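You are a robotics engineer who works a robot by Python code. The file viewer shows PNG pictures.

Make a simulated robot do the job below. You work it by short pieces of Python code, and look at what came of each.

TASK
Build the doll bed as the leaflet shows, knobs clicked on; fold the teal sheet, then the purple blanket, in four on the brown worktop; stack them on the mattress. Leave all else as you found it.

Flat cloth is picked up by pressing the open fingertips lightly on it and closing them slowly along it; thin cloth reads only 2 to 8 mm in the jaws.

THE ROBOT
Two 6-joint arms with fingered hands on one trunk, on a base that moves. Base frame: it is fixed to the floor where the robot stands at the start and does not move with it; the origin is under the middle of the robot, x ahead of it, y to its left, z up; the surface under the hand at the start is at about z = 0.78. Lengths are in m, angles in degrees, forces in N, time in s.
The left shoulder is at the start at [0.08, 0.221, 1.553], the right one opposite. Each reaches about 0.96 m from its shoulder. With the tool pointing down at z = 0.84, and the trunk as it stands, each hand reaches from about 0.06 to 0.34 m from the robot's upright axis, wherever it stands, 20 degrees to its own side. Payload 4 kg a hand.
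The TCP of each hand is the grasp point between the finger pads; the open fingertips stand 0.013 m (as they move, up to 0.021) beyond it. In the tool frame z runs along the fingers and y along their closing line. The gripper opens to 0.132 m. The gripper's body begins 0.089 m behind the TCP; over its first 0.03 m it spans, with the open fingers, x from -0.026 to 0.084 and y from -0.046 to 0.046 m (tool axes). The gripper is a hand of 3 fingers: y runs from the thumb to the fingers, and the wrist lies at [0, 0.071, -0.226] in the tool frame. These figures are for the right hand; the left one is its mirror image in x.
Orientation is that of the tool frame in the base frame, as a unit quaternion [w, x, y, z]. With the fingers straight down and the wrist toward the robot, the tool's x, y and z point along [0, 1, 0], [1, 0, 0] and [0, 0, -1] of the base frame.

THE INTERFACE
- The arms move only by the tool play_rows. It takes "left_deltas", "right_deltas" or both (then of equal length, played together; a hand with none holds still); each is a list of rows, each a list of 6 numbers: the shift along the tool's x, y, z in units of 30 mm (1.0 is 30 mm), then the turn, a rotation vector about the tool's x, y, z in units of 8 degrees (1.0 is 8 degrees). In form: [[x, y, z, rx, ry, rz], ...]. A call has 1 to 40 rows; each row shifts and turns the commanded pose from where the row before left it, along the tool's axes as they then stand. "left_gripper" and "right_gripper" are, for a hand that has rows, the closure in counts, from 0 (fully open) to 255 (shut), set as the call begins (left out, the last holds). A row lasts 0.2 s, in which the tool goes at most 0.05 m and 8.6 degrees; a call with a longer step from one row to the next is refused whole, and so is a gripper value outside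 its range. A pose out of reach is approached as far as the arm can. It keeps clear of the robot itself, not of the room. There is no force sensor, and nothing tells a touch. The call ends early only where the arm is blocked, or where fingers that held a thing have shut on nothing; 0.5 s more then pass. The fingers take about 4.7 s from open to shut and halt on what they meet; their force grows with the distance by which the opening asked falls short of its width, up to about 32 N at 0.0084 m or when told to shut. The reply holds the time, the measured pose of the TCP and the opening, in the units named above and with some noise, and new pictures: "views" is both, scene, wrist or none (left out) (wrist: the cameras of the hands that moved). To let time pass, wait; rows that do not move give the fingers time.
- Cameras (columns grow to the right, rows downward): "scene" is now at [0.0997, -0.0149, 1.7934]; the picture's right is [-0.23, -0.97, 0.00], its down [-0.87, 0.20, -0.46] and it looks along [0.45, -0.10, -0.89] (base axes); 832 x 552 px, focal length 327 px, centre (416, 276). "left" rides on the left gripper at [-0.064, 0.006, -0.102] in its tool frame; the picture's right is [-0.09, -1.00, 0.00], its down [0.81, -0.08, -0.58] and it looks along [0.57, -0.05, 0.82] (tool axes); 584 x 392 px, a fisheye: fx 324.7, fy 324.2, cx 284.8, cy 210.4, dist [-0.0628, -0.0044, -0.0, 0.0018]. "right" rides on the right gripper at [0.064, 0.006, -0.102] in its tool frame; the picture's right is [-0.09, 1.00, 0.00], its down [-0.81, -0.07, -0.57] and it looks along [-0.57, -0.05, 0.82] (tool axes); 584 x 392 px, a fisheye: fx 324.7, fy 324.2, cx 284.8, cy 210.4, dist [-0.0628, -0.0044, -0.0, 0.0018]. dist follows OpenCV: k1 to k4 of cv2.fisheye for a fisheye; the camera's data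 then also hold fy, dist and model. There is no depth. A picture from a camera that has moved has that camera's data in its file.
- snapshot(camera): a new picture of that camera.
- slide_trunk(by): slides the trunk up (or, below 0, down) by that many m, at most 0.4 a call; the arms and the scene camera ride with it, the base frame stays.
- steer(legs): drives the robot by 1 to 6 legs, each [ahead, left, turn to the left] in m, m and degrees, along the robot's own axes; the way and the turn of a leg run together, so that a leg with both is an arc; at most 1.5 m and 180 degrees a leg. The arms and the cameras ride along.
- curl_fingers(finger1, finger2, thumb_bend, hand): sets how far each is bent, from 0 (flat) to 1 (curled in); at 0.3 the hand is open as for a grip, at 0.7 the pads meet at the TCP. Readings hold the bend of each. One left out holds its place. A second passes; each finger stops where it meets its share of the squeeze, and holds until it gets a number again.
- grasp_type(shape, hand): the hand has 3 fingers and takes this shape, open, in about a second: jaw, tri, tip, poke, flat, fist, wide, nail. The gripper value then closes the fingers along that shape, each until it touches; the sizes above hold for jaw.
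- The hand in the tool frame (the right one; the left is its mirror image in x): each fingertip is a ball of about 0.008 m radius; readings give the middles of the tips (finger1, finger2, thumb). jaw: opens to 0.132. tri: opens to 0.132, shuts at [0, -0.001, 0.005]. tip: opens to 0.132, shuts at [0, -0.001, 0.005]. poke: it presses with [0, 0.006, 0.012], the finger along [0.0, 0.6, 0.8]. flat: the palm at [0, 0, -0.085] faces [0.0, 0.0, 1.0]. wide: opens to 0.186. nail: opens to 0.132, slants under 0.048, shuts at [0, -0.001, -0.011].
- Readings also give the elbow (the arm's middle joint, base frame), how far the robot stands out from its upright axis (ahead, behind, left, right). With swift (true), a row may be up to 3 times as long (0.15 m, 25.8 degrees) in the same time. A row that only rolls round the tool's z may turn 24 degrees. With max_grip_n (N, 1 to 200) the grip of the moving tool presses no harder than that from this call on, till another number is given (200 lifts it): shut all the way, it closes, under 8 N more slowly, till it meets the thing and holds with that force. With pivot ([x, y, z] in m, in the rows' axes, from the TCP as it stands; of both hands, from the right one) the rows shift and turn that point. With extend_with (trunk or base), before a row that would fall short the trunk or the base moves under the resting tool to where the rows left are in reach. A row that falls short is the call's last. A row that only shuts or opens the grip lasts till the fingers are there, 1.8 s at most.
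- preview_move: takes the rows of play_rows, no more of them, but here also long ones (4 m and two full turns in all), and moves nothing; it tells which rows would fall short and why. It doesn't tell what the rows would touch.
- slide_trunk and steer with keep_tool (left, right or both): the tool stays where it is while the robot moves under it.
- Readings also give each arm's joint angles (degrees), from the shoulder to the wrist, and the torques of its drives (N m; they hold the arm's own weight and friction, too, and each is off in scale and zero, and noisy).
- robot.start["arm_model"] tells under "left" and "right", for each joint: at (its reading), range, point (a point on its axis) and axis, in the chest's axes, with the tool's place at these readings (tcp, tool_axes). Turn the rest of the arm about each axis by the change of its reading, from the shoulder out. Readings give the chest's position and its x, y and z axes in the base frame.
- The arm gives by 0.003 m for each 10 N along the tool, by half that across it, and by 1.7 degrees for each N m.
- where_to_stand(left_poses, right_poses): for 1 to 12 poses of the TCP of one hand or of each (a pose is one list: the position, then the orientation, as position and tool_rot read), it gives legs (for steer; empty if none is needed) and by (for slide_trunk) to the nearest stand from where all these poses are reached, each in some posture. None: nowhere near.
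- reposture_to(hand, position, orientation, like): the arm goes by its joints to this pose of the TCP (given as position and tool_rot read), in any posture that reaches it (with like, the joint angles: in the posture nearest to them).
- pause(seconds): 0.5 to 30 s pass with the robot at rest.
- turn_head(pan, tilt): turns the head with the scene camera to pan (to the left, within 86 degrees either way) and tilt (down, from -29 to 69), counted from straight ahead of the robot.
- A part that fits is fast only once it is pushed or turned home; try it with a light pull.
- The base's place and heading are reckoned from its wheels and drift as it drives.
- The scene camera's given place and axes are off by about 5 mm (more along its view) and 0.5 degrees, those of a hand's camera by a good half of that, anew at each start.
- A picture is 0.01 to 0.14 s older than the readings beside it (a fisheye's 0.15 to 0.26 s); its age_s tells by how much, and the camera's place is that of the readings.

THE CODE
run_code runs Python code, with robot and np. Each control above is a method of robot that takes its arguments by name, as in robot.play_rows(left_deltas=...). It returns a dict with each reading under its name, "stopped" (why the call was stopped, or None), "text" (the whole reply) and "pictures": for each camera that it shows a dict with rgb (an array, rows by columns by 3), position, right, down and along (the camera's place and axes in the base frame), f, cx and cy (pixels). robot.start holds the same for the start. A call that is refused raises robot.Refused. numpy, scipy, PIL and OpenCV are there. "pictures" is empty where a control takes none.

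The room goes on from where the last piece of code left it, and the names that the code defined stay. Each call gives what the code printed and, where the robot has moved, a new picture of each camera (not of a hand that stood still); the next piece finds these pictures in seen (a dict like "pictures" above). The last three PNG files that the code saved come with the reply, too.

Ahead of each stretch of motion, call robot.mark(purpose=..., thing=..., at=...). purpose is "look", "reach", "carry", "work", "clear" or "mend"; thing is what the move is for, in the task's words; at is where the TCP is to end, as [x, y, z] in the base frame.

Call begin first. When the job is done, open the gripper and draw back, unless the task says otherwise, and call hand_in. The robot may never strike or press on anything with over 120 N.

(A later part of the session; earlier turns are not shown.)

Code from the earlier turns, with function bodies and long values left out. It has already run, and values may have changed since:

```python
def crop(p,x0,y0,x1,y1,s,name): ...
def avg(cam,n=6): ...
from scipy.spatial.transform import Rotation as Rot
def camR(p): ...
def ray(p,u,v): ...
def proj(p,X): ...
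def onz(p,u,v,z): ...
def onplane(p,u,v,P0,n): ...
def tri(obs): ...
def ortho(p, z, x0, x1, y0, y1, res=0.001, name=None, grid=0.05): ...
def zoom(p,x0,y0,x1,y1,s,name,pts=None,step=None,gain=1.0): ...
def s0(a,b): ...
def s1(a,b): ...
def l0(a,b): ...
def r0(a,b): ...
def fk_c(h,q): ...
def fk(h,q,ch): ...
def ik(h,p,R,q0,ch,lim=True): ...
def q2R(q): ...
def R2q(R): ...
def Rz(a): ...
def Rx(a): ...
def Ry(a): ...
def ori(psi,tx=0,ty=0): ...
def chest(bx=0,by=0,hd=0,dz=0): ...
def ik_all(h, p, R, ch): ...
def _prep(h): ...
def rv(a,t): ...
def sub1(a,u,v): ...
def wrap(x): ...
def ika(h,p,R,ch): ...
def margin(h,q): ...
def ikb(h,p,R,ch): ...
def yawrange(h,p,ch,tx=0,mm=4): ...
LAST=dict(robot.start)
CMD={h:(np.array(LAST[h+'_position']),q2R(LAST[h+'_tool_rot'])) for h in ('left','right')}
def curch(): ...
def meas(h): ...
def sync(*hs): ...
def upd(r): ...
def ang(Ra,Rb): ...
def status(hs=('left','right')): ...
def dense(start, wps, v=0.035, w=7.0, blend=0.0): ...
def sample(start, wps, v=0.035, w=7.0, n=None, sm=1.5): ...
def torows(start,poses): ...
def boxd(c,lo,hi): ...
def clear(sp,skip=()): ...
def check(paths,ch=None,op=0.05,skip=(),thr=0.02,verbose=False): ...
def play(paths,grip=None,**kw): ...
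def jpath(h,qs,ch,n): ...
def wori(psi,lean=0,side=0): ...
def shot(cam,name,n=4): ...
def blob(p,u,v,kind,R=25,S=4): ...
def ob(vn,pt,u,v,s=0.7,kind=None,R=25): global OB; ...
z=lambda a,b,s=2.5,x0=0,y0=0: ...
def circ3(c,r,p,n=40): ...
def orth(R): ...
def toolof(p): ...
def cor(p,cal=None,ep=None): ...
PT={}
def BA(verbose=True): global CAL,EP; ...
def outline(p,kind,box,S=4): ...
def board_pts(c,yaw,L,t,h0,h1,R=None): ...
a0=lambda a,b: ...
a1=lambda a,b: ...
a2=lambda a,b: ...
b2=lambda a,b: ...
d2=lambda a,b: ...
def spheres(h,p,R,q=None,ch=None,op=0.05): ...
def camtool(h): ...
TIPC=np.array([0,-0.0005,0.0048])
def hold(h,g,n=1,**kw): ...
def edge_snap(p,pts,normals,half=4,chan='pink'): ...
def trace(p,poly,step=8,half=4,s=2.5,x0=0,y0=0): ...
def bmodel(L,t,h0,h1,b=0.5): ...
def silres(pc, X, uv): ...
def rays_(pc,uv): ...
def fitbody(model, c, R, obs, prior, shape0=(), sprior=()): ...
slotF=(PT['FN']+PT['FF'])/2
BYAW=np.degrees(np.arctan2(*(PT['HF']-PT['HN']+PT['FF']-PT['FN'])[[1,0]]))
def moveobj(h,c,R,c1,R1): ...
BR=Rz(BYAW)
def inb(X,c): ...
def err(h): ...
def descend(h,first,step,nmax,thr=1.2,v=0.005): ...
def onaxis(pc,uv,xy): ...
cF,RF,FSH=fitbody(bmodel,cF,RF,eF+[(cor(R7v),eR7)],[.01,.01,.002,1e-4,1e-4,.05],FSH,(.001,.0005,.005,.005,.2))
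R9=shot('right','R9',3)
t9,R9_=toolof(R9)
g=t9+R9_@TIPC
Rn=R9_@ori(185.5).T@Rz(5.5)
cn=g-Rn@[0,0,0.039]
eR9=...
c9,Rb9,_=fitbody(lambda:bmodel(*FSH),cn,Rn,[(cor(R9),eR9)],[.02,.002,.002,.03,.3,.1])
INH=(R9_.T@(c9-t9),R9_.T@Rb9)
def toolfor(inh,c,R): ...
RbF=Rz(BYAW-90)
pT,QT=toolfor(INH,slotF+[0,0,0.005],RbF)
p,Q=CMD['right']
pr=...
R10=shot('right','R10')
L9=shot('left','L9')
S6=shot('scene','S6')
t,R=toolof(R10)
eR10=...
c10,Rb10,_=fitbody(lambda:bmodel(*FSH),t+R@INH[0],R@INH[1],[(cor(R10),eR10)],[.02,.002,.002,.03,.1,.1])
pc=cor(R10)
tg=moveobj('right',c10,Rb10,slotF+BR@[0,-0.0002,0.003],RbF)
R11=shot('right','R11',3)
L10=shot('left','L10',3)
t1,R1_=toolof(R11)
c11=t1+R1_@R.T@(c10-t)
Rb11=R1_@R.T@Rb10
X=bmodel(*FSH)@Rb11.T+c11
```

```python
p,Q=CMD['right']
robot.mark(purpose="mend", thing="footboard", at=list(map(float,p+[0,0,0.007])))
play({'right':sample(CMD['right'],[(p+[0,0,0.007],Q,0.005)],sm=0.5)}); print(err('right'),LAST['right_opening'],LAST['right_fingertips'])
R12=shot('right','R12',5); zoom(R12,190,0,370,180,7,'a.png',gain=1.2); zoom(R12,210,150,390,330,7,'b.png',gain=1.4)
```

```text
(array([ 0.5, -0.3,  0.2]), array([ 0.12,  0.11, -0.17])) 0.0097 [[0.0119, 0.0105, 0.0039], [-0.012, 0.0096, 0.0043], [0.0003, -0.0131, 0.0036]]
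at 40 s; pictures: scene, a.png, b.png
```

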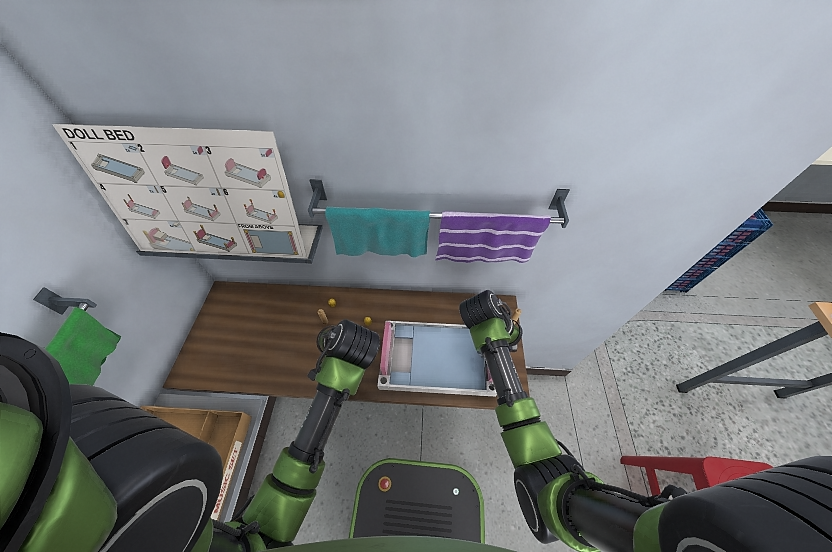

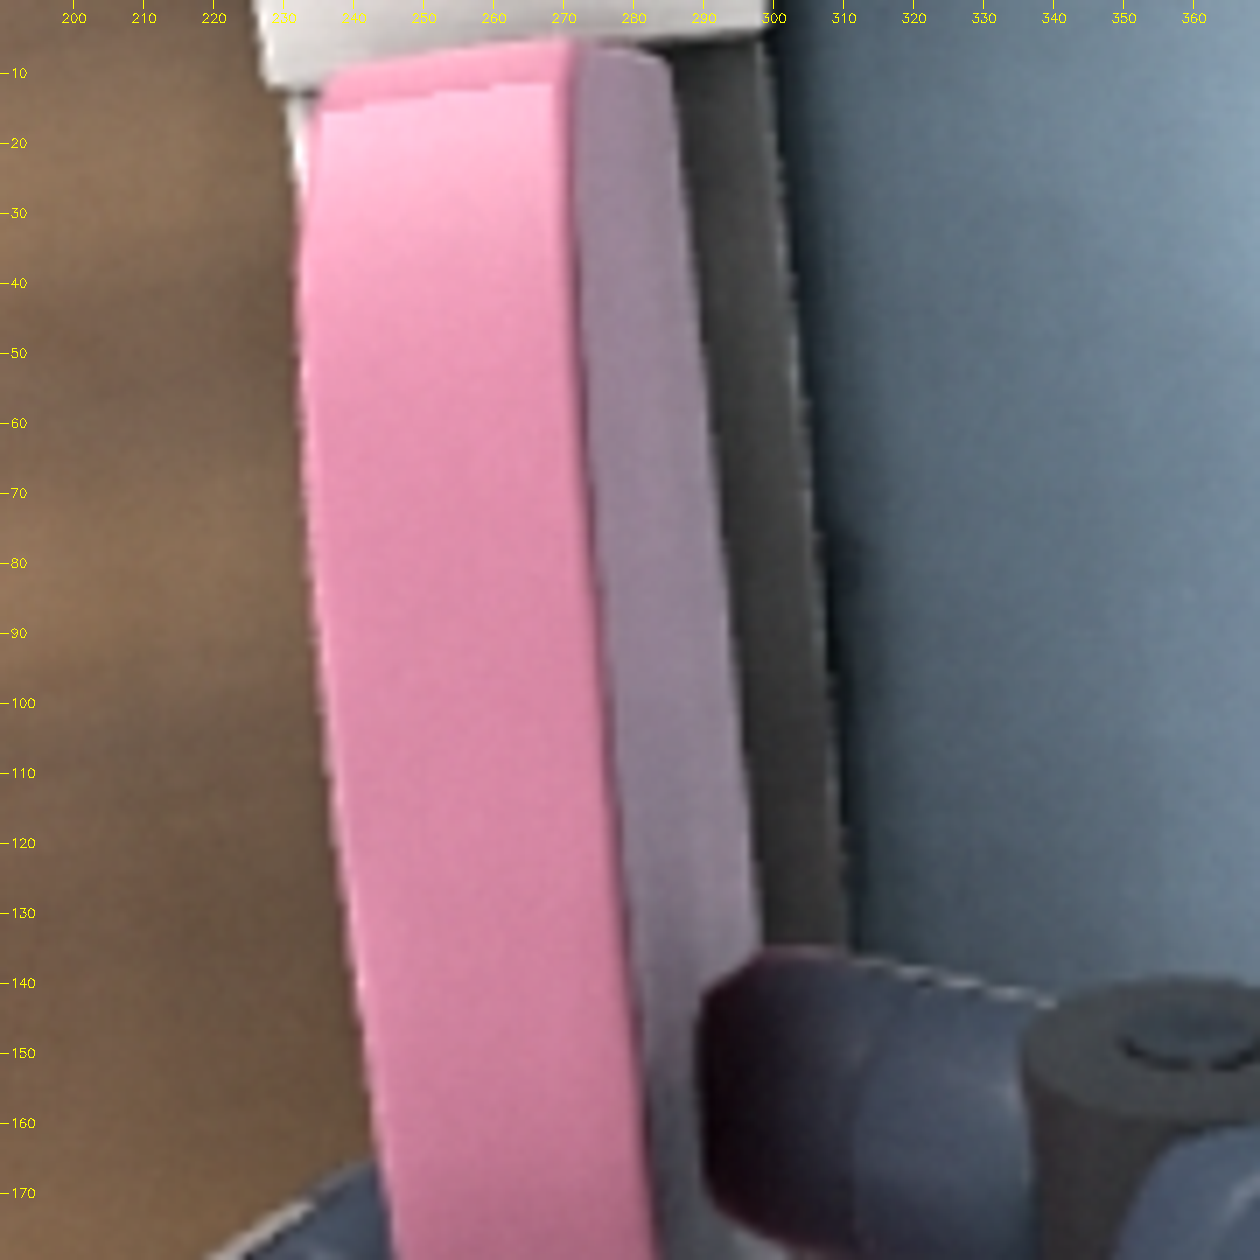

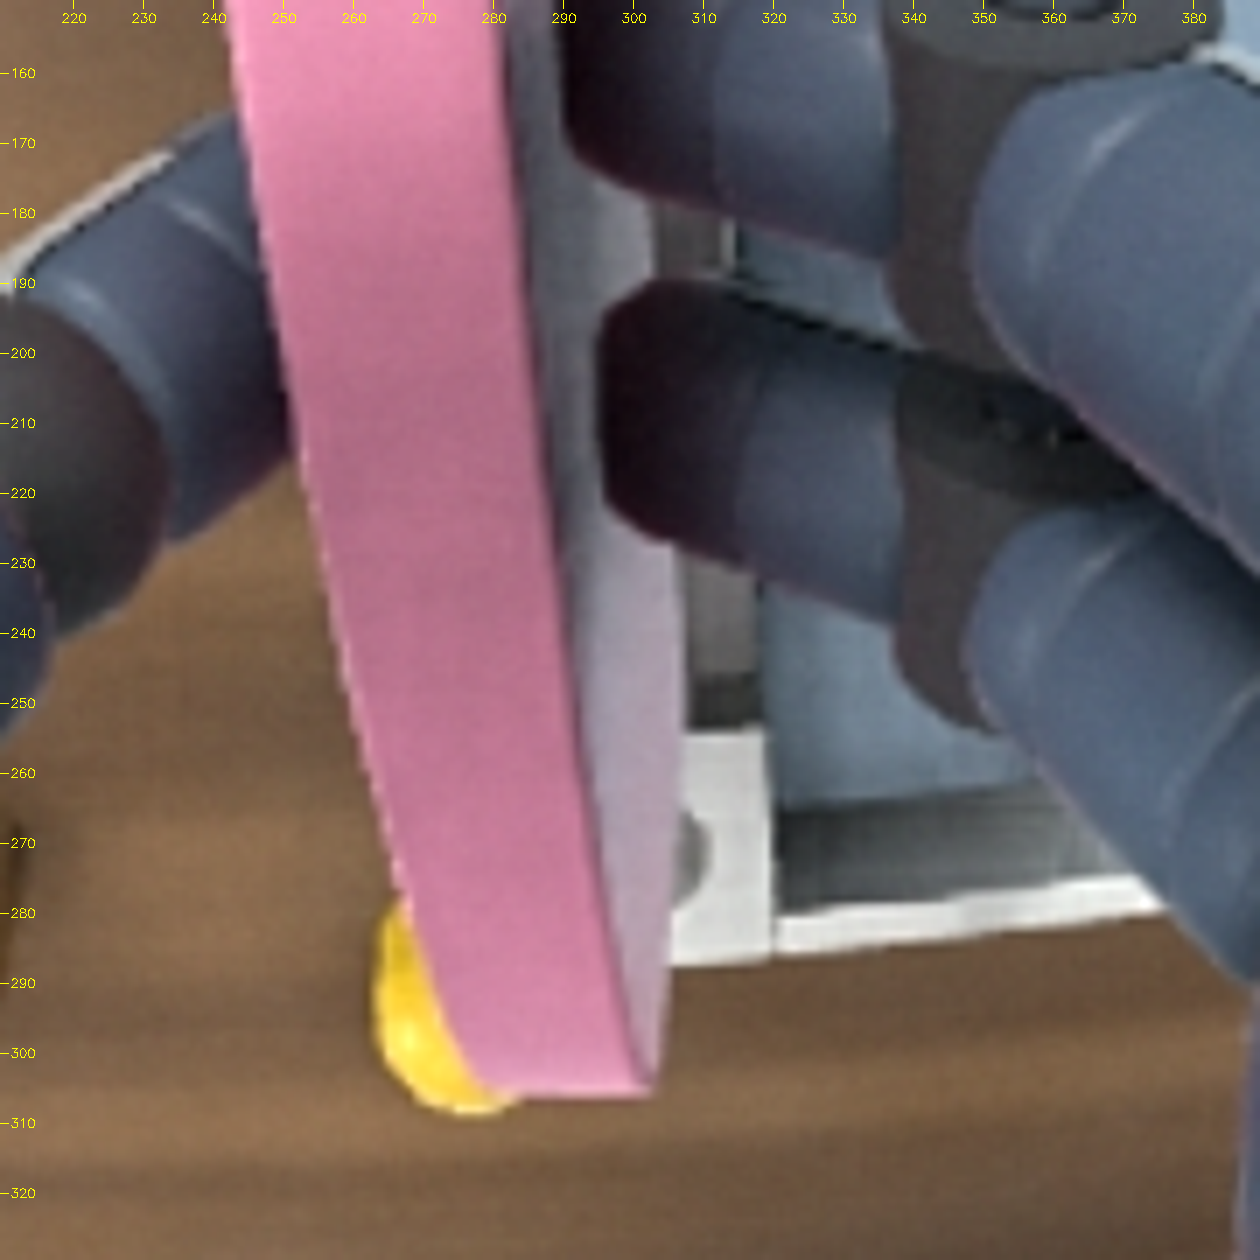

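```python
A_=dict(s=7,x0=190,y0=0); B_=dict(s=7,x0=210,y0=150)
eR12=np.vstack([trace(R12,[(300,250),(308,520),(335,820),(372,1130)],10,2,**A_),trace(R12,[(235,60),(290,420),(345,690),(398,880)],10,2,**B_),
 trace(R12,[(672,100),(712,450),(758,920)],10,2,**A_),trace(R12,[(676,560),(688,700)],5,2,**B_),trace(R12,[(684,760),(660,1050)],8,2,**B_),
 trace(R12,[(350,68),(555,42)],6,2,**A_),trace(R12,[(595,45),(660,58)],3,2,**A_),trace(R12,[(530,1098),(640,1098)],5,2,**B_)])
t,R=toolof(R12); pc=cor(R12)
c12,Rb12,_=fitbody(lambda:bmodel(*FSH),c11+[0,0.002,0.002],Rb11@Ry(0),[(pc,eR12)],[.02,.002,.002,.03,.3,.1])
print(inb(c12,slotF),Rot.from_matrix(RbF.T@Rb12).as_euler('xyz',degrees=True))
print('near block',[inb(onz(pc,*z(a,b,**A_),0.8251),slotF) for a,b in[(266,90),(770,30)]],'far block',[inb(onz(pc,*z(a,b,**B_),0.8251),slotF) for a,b in[(762,727),(775,955)]])
X=bmodel(*FSH)@Rb12.T+c12
print([inb(x,slotF) for x in X[[25,26,52,53]]])
print('rail inner edge',[inb(onz(pc,*z(a,b,**A_),0.819),slotF) for a,b in[(765,50),(850,930)]])
zoom(R12,190,0,370,330,4,'a.png',proj(pc,X),gain=1.2)
```

```text
rms 0.28 px sd mm [0.1 0.2 0.4] deg [0.45 0.15 0.08]
[ 0.7  2.5 -3.8] [ 1.0759  6.5739 -0.007 ]
near block [array([-68.2, -15.8,  -0. ]), array([-68.1,  14.6,  -0. ])] far block [array([69.6, 14.3, -0. ]), array([99.4, 14.6, -0. ])]
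[array([68.1,  8.2, -1.8]), array([-66.6,   8.5,  -4.4]), array([68.1, -3.4, -3.2]), array([-66.6,  -3.1,  -5.7])]
rail inner edge [array([-66.9,  14.5,  -6.1]), array([-4.3, 14.7, -6.1])]
at 40 s; pictures: a.png
```

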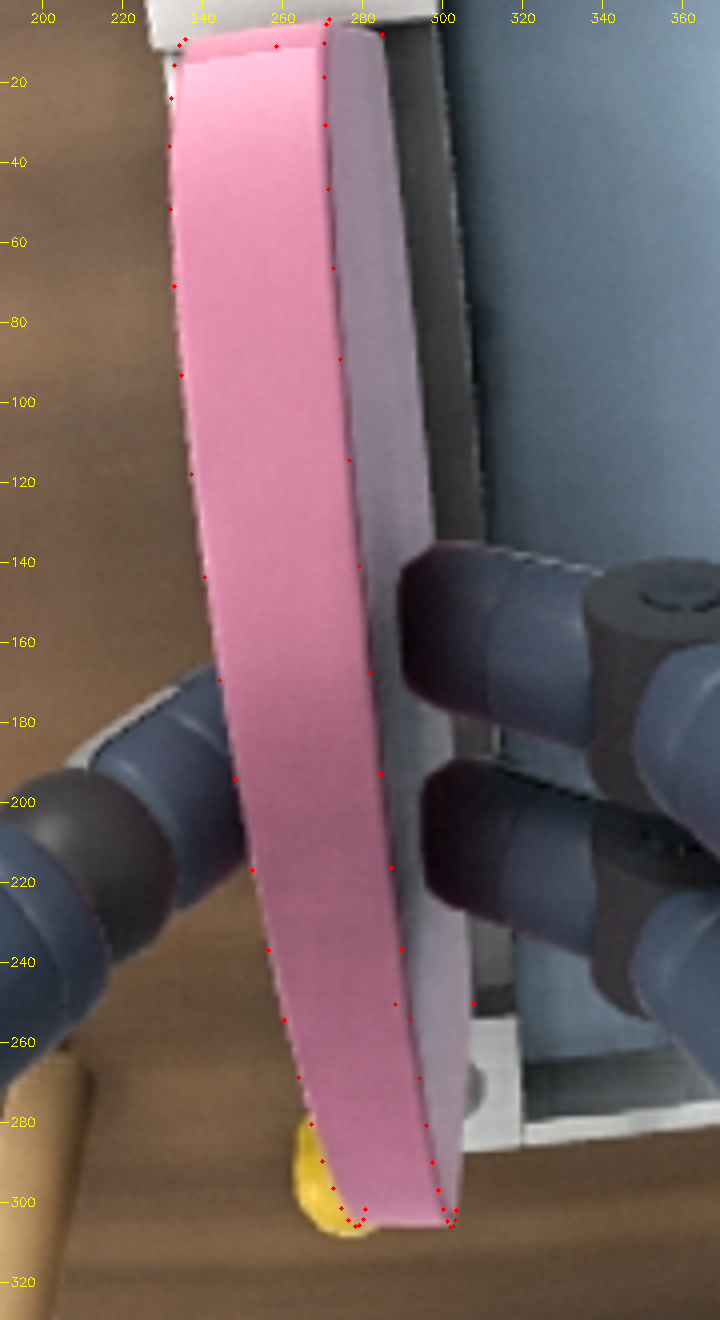

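```python
tg=moveobj('right',c12,Rb12,slotF+BR@[0.0005,-0.0004,-0.003],RbF@Rx(0.5)); print(tg[0]-CMD['right'][0])
robot.mark(purpose="carry", thing="footboard", at=list(map(float,tg[0]-[0,0,0.021])))
pr=sample(CMD['right'],[(tg[0],tg[1],0.003)],sm=0.5,w=2.5); pr+=sample(tg,[(tg[0]-[0,0,0.008],tg[1],0.003)],sm=0.5)
check({'right':pr},op=0.01)
play({'right':pr}); e=err('right'); print(e)
if e[0][2]<1.3:
    print(descend('right',0.0145,0.003,2))
R13=shot('right','R13',3); L11=shot('left','L11',3); t1,R1_=toolof(R13)
c13=t1+R1_@R.T@(c12-t); Rb13=R1_@R.T@Rb12; print(inb(c13,slotF))
X=bmodel(*FSH)@Rb13.T+c13
zoom(R13,150,0,420,340,3.5,'a.png',proj(cor(R13),X)); zoom(L11,0,230,70,310,12,'c.png',proj(cor(L11),np.vstack([X,PT['FN'],PT['FF']])))
```

```text
[0.0001 0.0018 0.0008]
right 8 rows; joint margin (np.float64(8.8), 3, array([ -21.,    5.,    0.,   88.,  -45., -106.,  -78.])) max step 2 | near: {'bed': (0.017, 'tip', 7)}
hand-hand (0.156, 3, 'wrist', 'wrist')
(array([0.8, 1.2, 4.9]), array([-0.08, -0.2 ,  0.27]))
[ 1.   0.9 -6.3]
at 42 s; pictures: scene, right, a.png, c.png
```

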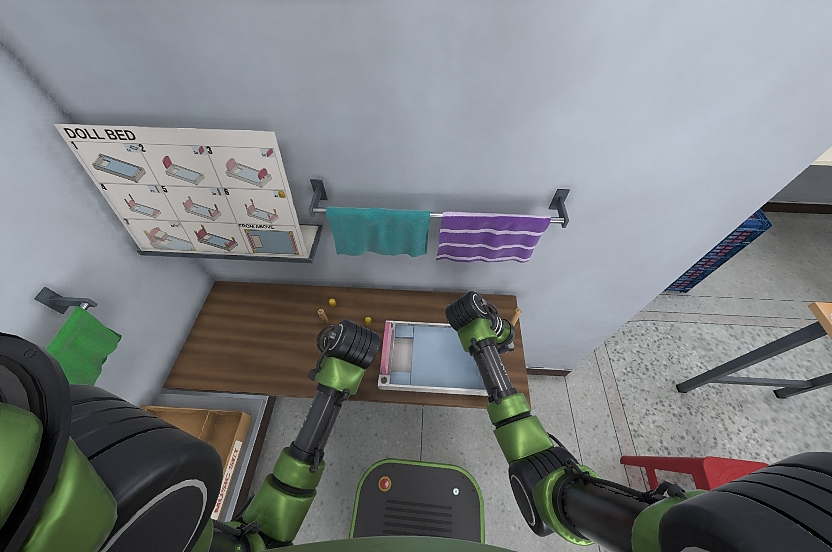

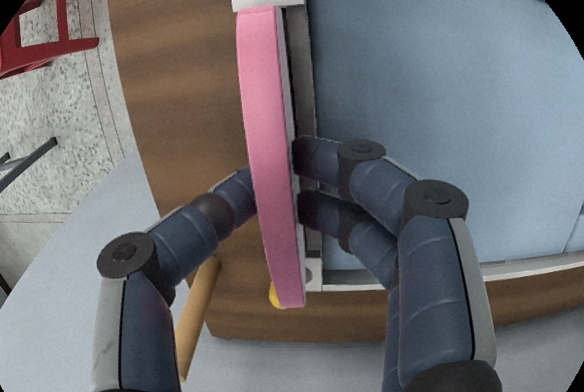

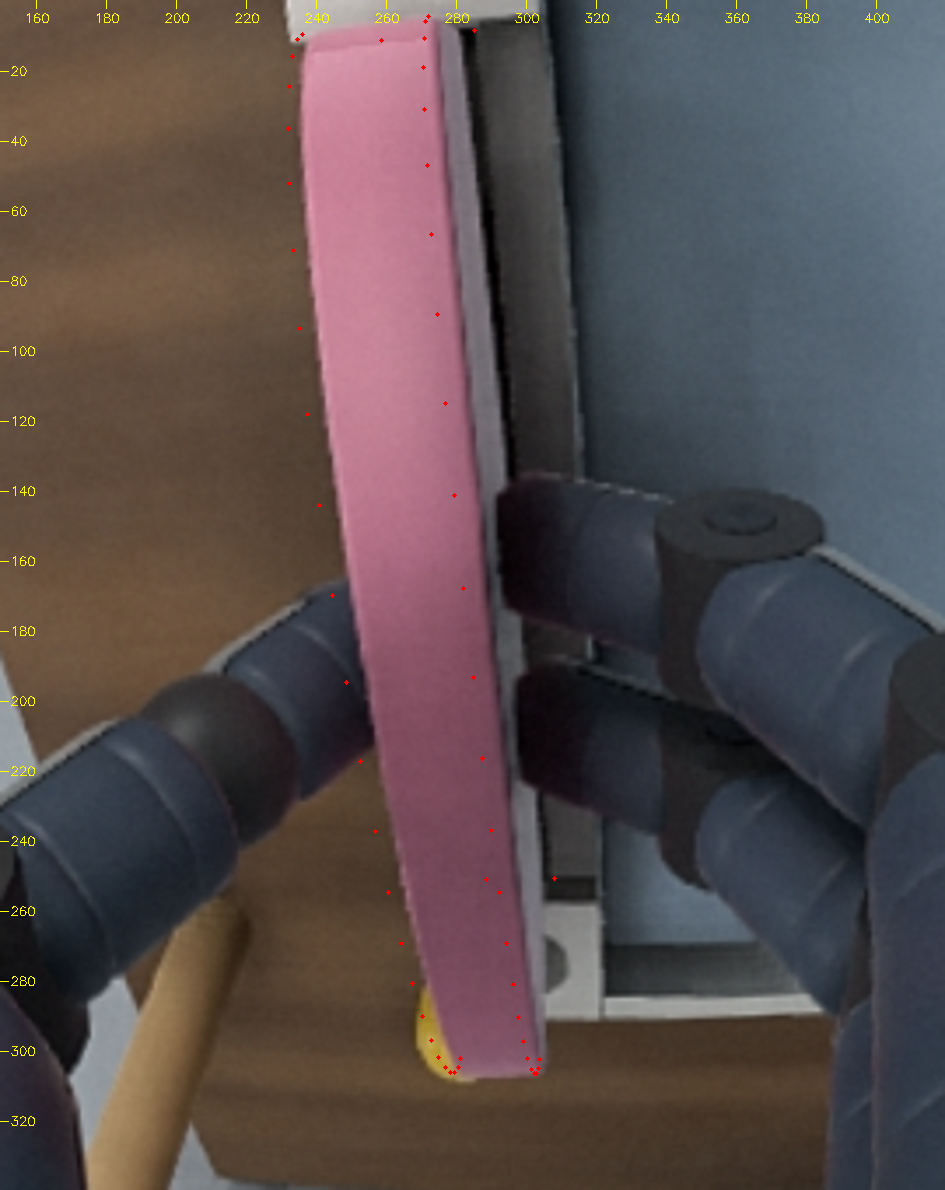

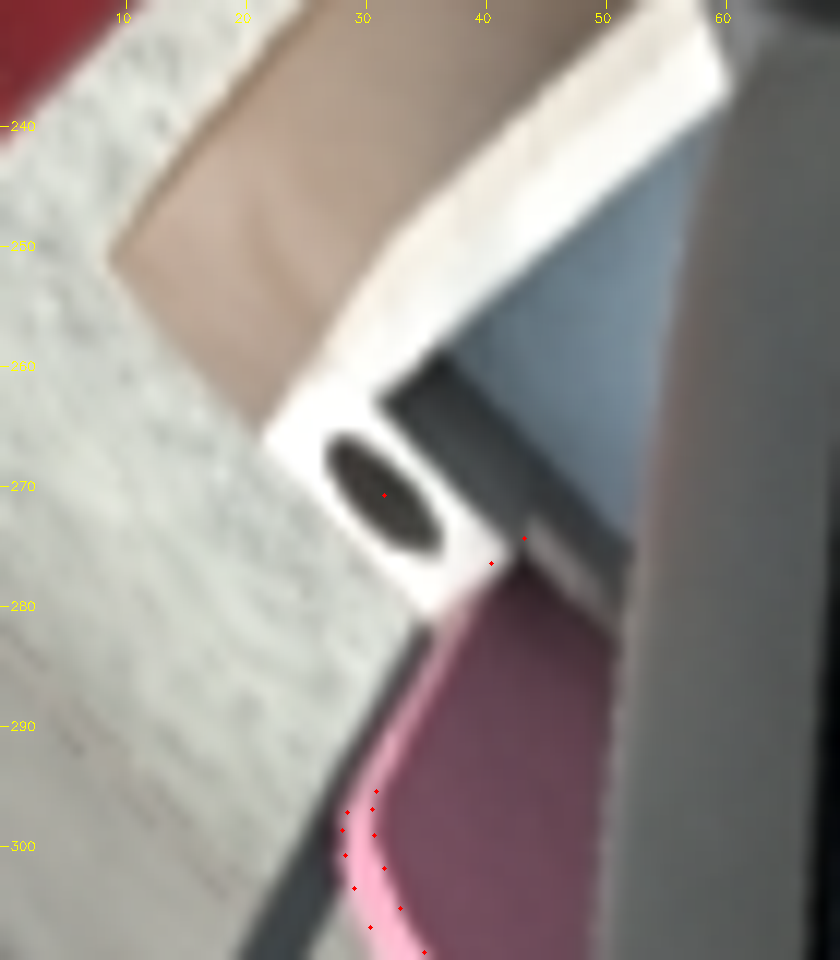

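```python
R13=shot('right','R13',6)
zoom(R13,190,0,370,180,7,'a.png',gain=1.3)
C_=dict(s=3.5,x0=150,y0=0)
eR13=np.vstack([trace(R13,[(302,100),(312,300),(345,570),(378,770),(420,960)],10,2,**C_),trace(R13,[(463,40),(480,240),(500,470)],10,2,**C_),trace(R13,[(538,810),(545,900)],5,2,**C_),trace(R13,[(545,930),(543,1050)],8,2,**C_),
  trace(R13,[(330,32),(430,22)],6,2,**C_),trace(R13,[(480,1077),(530,1077)],5,2,**C_)])
t,R=toolof(R13); pc=cor(R13)
c13,Rb13,_=fitbody(lambda:bmodel(*FSH),c13,Rb13,[(pc,eR13)],[.02,.002,.002,.03,.3,.1])
print(inb(c13,slotF),Rot.from_matrix(RbF.T@Rb13).as_euler('xyz',degrees=True))
X=bmodel(*FSH)@Rb13.T+c13; print([inb(x,slotF) for x in X[[25,26,52,53]]])
print('near block',[inb(onz(pc,*z(a,b,**C_),0.8251),slotF) for a,b in[(291,42),(545,14)]],'far block',[inb(onz(pc,*z(a,b,**C_),0.8251),slotF) for a,b in[(600,901)]])
print('inner lip',[inb(onz(pc,*z(a,b,**C_),0.819),slotF) for a,b in[(477,40),(513,470),(552,870)]],'rail inner edge',[inb(onz(pc,*z(a,b,**C_),0.819),slotF) for a,b in[(547,40),(585,470),(598,870)]])
print('tips',[inb(t+R@np.array(x),slotF) for x in LAST['right_fingertips']])
```

```text
rms 0.21 px sd mm [0.1 0.5 0.8] deg [0.9  0.2  0.14]
[ 1.1 -0.9 -5.6] [ 0.8209 -3.9552  0.393 ]
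[array([68.4,  5.5, -5. ]), array([-66.3,   4.4,  -6.9]), array([68.5, -6.2, -4.2]), array([-66.2,  -7.3,  -6.1])]
near block [array([-67.7, -15.1,  -0. ]), array([-67.7,  15.4,  -0. ])] far block [array([68.6, 15.2, -0. ])]
inner lip [array([-65. ,   6.5,  -6.1]), array([-5.2,  5.8, -6.1]), array([67. ,  6.9, -6.1])] rail inner edge [array([-64.4,  15. ,  -6.1]), array([-4.9, 15.6, -6.1]), array([67.1, 14.8, -6.1])]
tips [array([-11.1,  13.1,  30. ]), array([12.6, 13.4, 29.8]), array([  1.3, -10.1,  34.1])]
at 42 s; pictures: a.png
```

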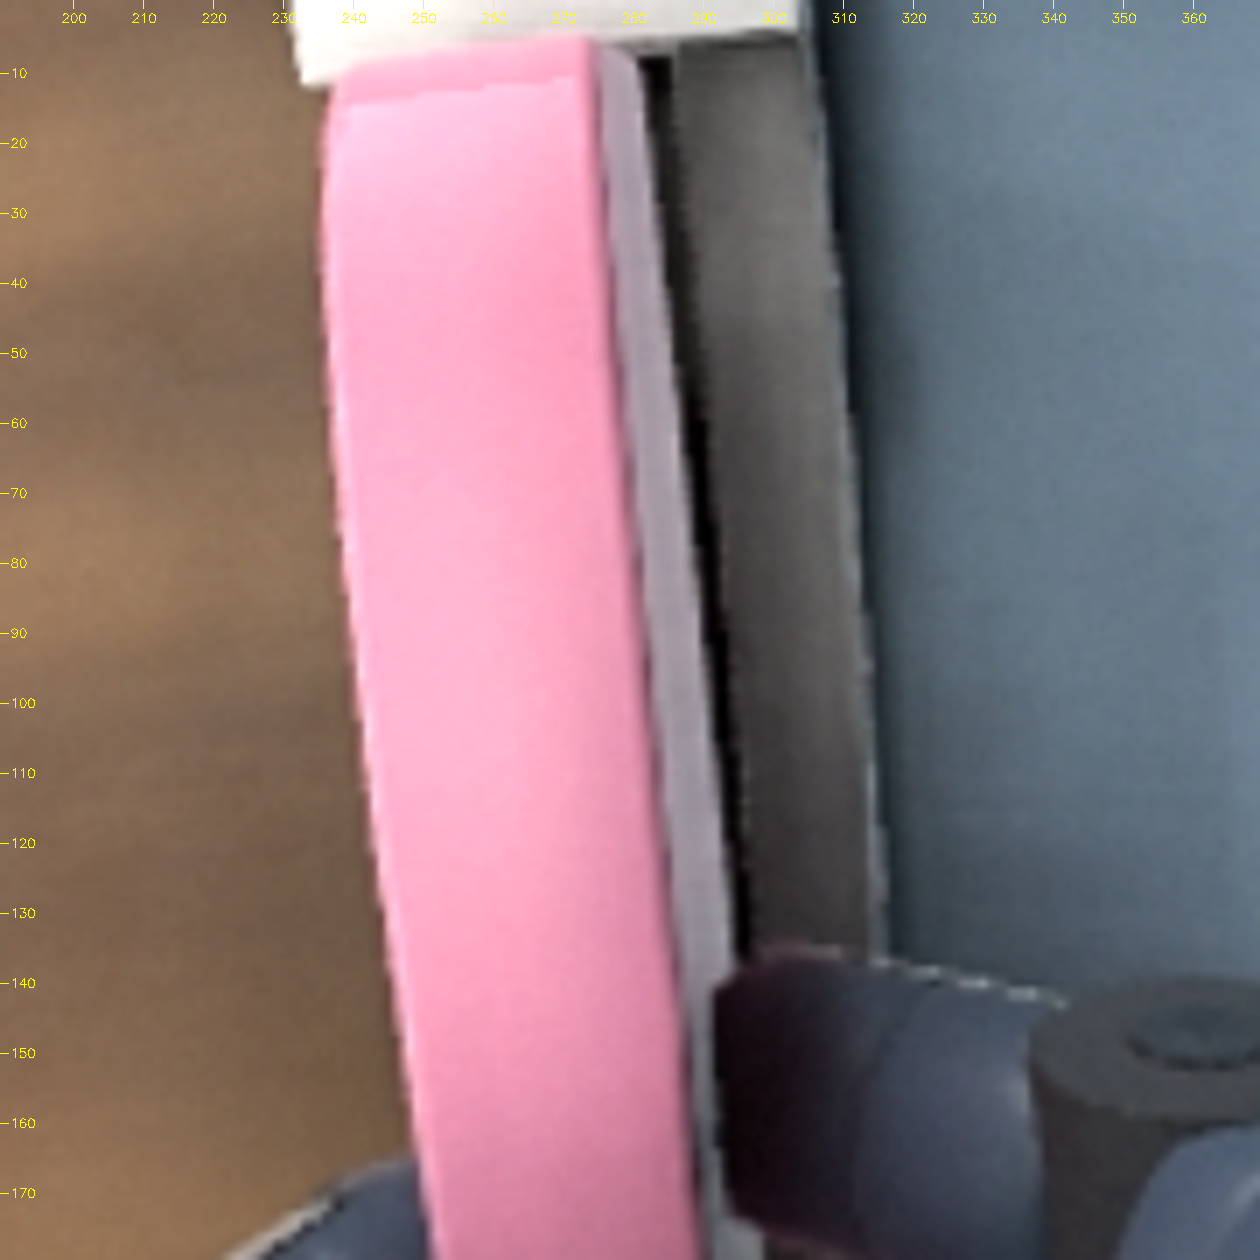

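```python
p,Q=CMD['right']
robot.mark(purpose="mend", thing="footboard", at=list(map(float,p+[0,0.003,0])))
Q2=Rz(-0.5)@Q
pr=[(p+[0,0.001,0.0042],Q),(p+[-0.0003,0.002,0.0044],Q2),(p+[-0.0003,0.0032,0.0042],Q2),(p+[-0.0003,0.0033,0.002],Q2),(p+[-0.0003,0.003,0.0],Q2)]
play({'right':pr}); e=err('right'); print(e)
R14=shot('right','R14',3); zoom(R14,150,0,420,340,3.5,'a.png',gain=1.2)
```

```text
(array([1. , 1. , 4.1]), array([-0.13, -0.28,  0.29]))
at 44 s; pictures: scene, a.png
```

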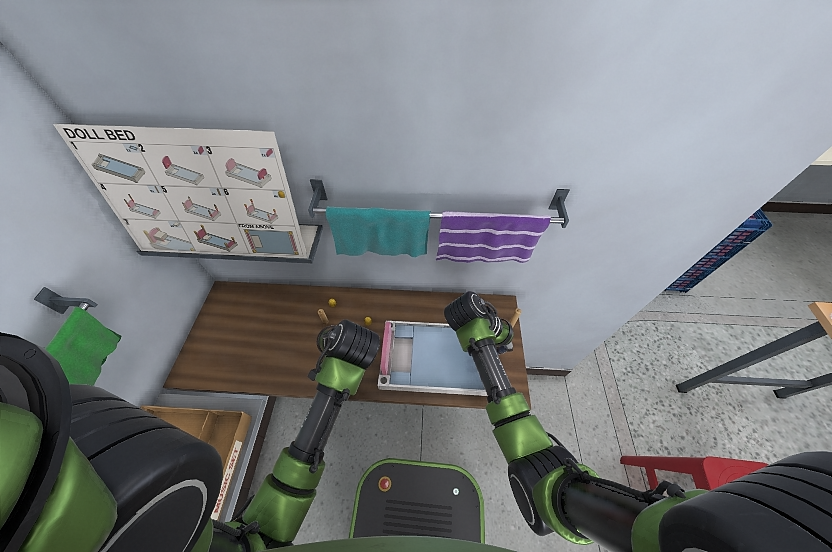

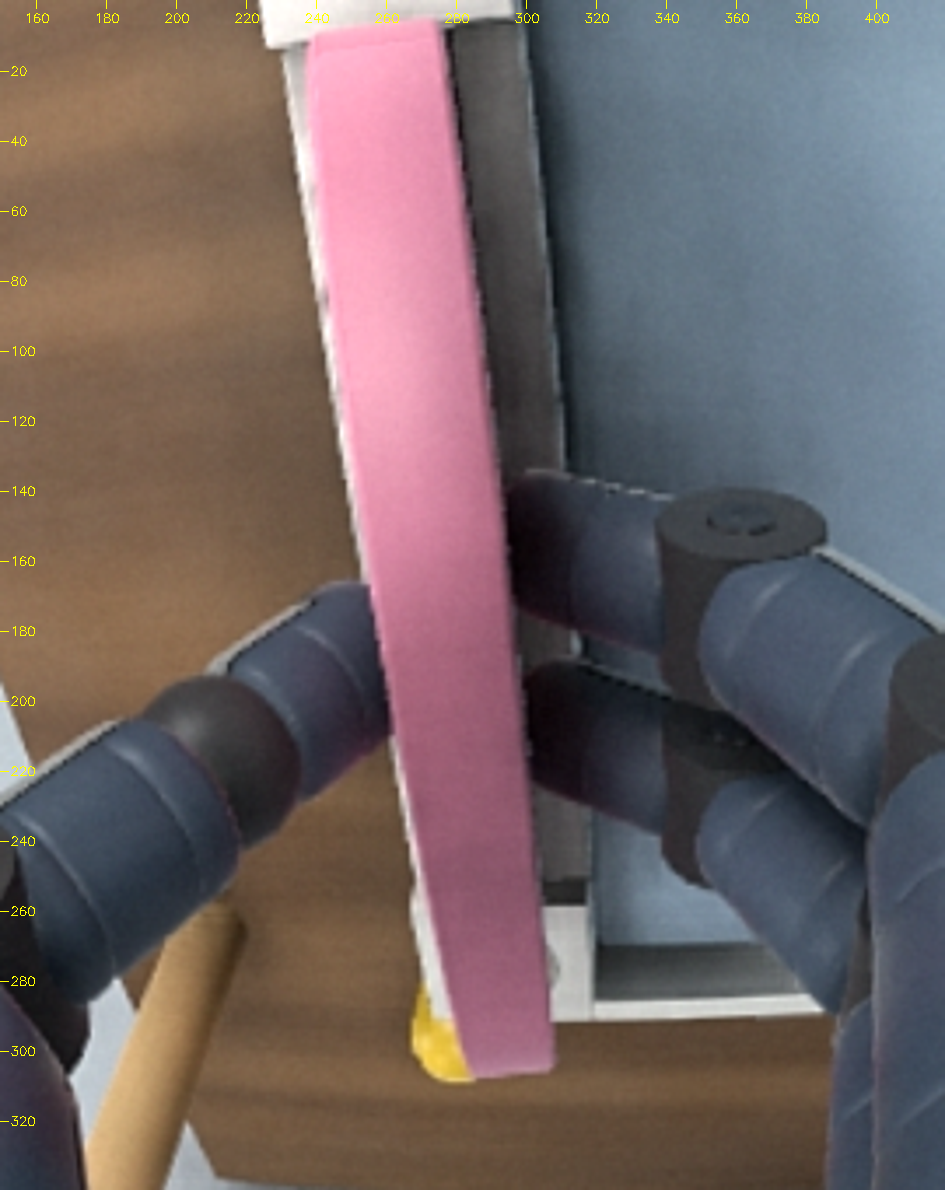

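```python
R14=shot('right','R14',6); L12=shot('left','L12',6)
zoom(R14,215,0,325,110,11,'a.png',gain=1.5)
eR14=np.vstack([trace(R14,[(308,70),(330,300),(368,570),(392,730),(440,980)],10,1.5,**C_),trace(R14,[(445,60),(470,260),(498,470)],10,1.5,**C_),trace(R14,[(534,810),(547,930),(553,1050)],8,2,**C_),
  trace(R14,[(330,27),(430,18)],6,2,**C_),trace(R14,[(485,1076),(540,1072)],5,2,**C_)])
t,R=toolof(R14); pc=cor(R14)
c14,Rb14,_=fitbody(lambda:bmodel(*FSH),c13,Rb13@Ry(-3),[(pc,eR14)],[.004,.002,.001,.02,.1,.1])
print(inb(c14,slotF),Rot.from_matrix(RbF.T@Rb14).as_euler('xyz',degrees=True))
X=bmodel(*FSH)@Rb14.T+c14; print([inb(x,slotF) for x in X[[25,26,52,53]]])
print('near block',[inb(onz(pc,*z(a,b,**C_),0.8251),slotF) for a,b in[(267,48),(515,16)]],'far block',[inb(onz(pc,*z(a,b,**C_),0.8251),slotF) for a,b in[(587,905)]])
print('inner lip',[inb(onz(pc,*z(a,b,**C_),0.819),slotF) for a,b in[(457,40)]])
print('tips',[inb(t+R@np.array(x),slotF) for x in LAST['right_fingertips']],Rot.from_matrix(ori(90+BYAW).T@R).as_euler('xyz',degrees=True))
zoom(L12,15,255,65,315,18,'c.png',proj(cor(L12),np.vstack([X,PT['FN'],PT['FF']])),gain=1.3)
```

```text
rms 0.50 px sd mm [0.8 0.2 0.4] deg [0.4 0.8 0.1]
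[ 0.4  0.2 -5.3] [-0.3235 -7.7914  0.2794]
[array([67.7,  6.3, -6.5]), array([-67.1,   5.7,  -5.8]), array([67.8, -5.3, -4.9]), array([-67. ,  -5.9,  -4.2])]
near block [array([-67.6, -14.6,  -0. ]), array([-67.5,  15.2,  -0. ])] far block [array([68.9, 15.2, -0. ])]
inner lip [array([-65.2,   7.4,  -6.1])]
tips [array([-11. ,  15.9,  29.2]), array([11.6, 17.1, 28.4]), array([ 1.2, -7.4, 33.3])] [6.1723 0.2609 0.4483]
at 44 s; pictures: a.png, c.png
```

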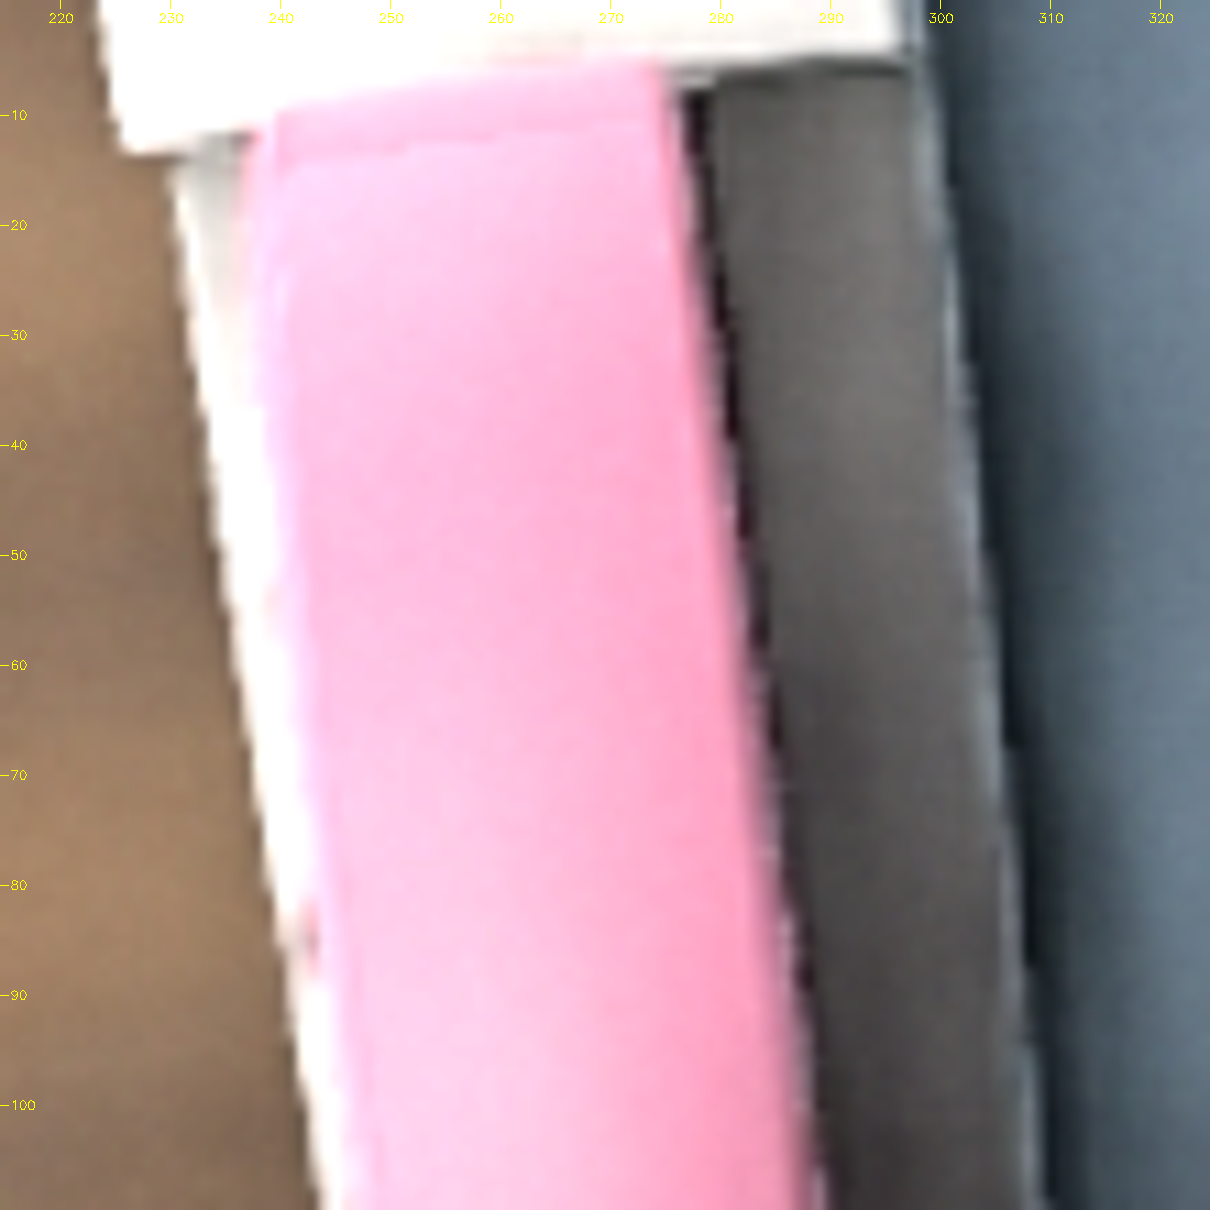

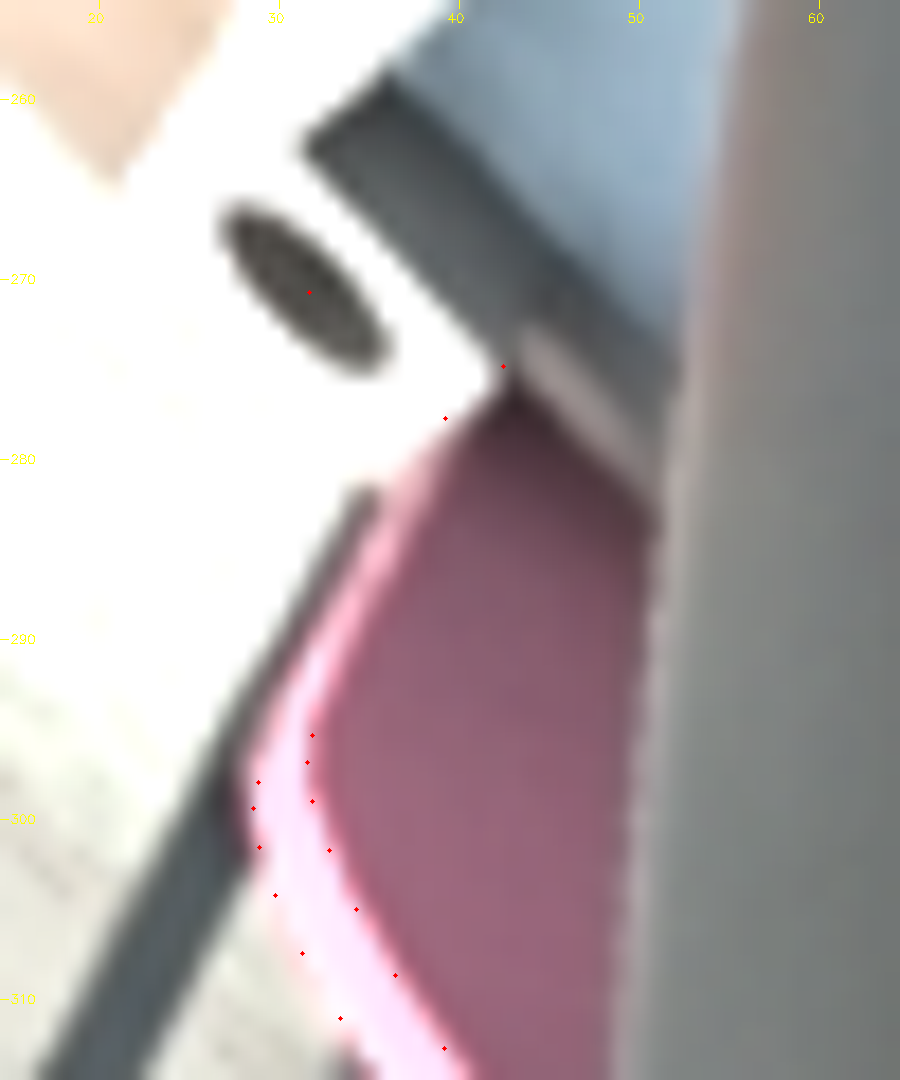

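```python
p,Q=CMD['right']
robot.mark(purpose="mend", thing="footboard", at=list(map(float,p+[0,0,0.0055])))
play({'right':[(p+[0,0,0.004],Q),(p+[0,0,0.0056],Q),(p+[0,0,0.0056],Q)]}); e=err('right'); print(e)
R15=shot('right','R15',6); zoom(R15,215,0,325,110,11,'a.png',gain=1.4); zoom(R15,150,0,420,340,3.5,'b.png',gain=1.2)
```

```text
(array([ 0.9, -0.1, -0.2]), array([-0.09, -0.12,  0.27]))
at 44 s; pictures: scene, a.png, b.png
```

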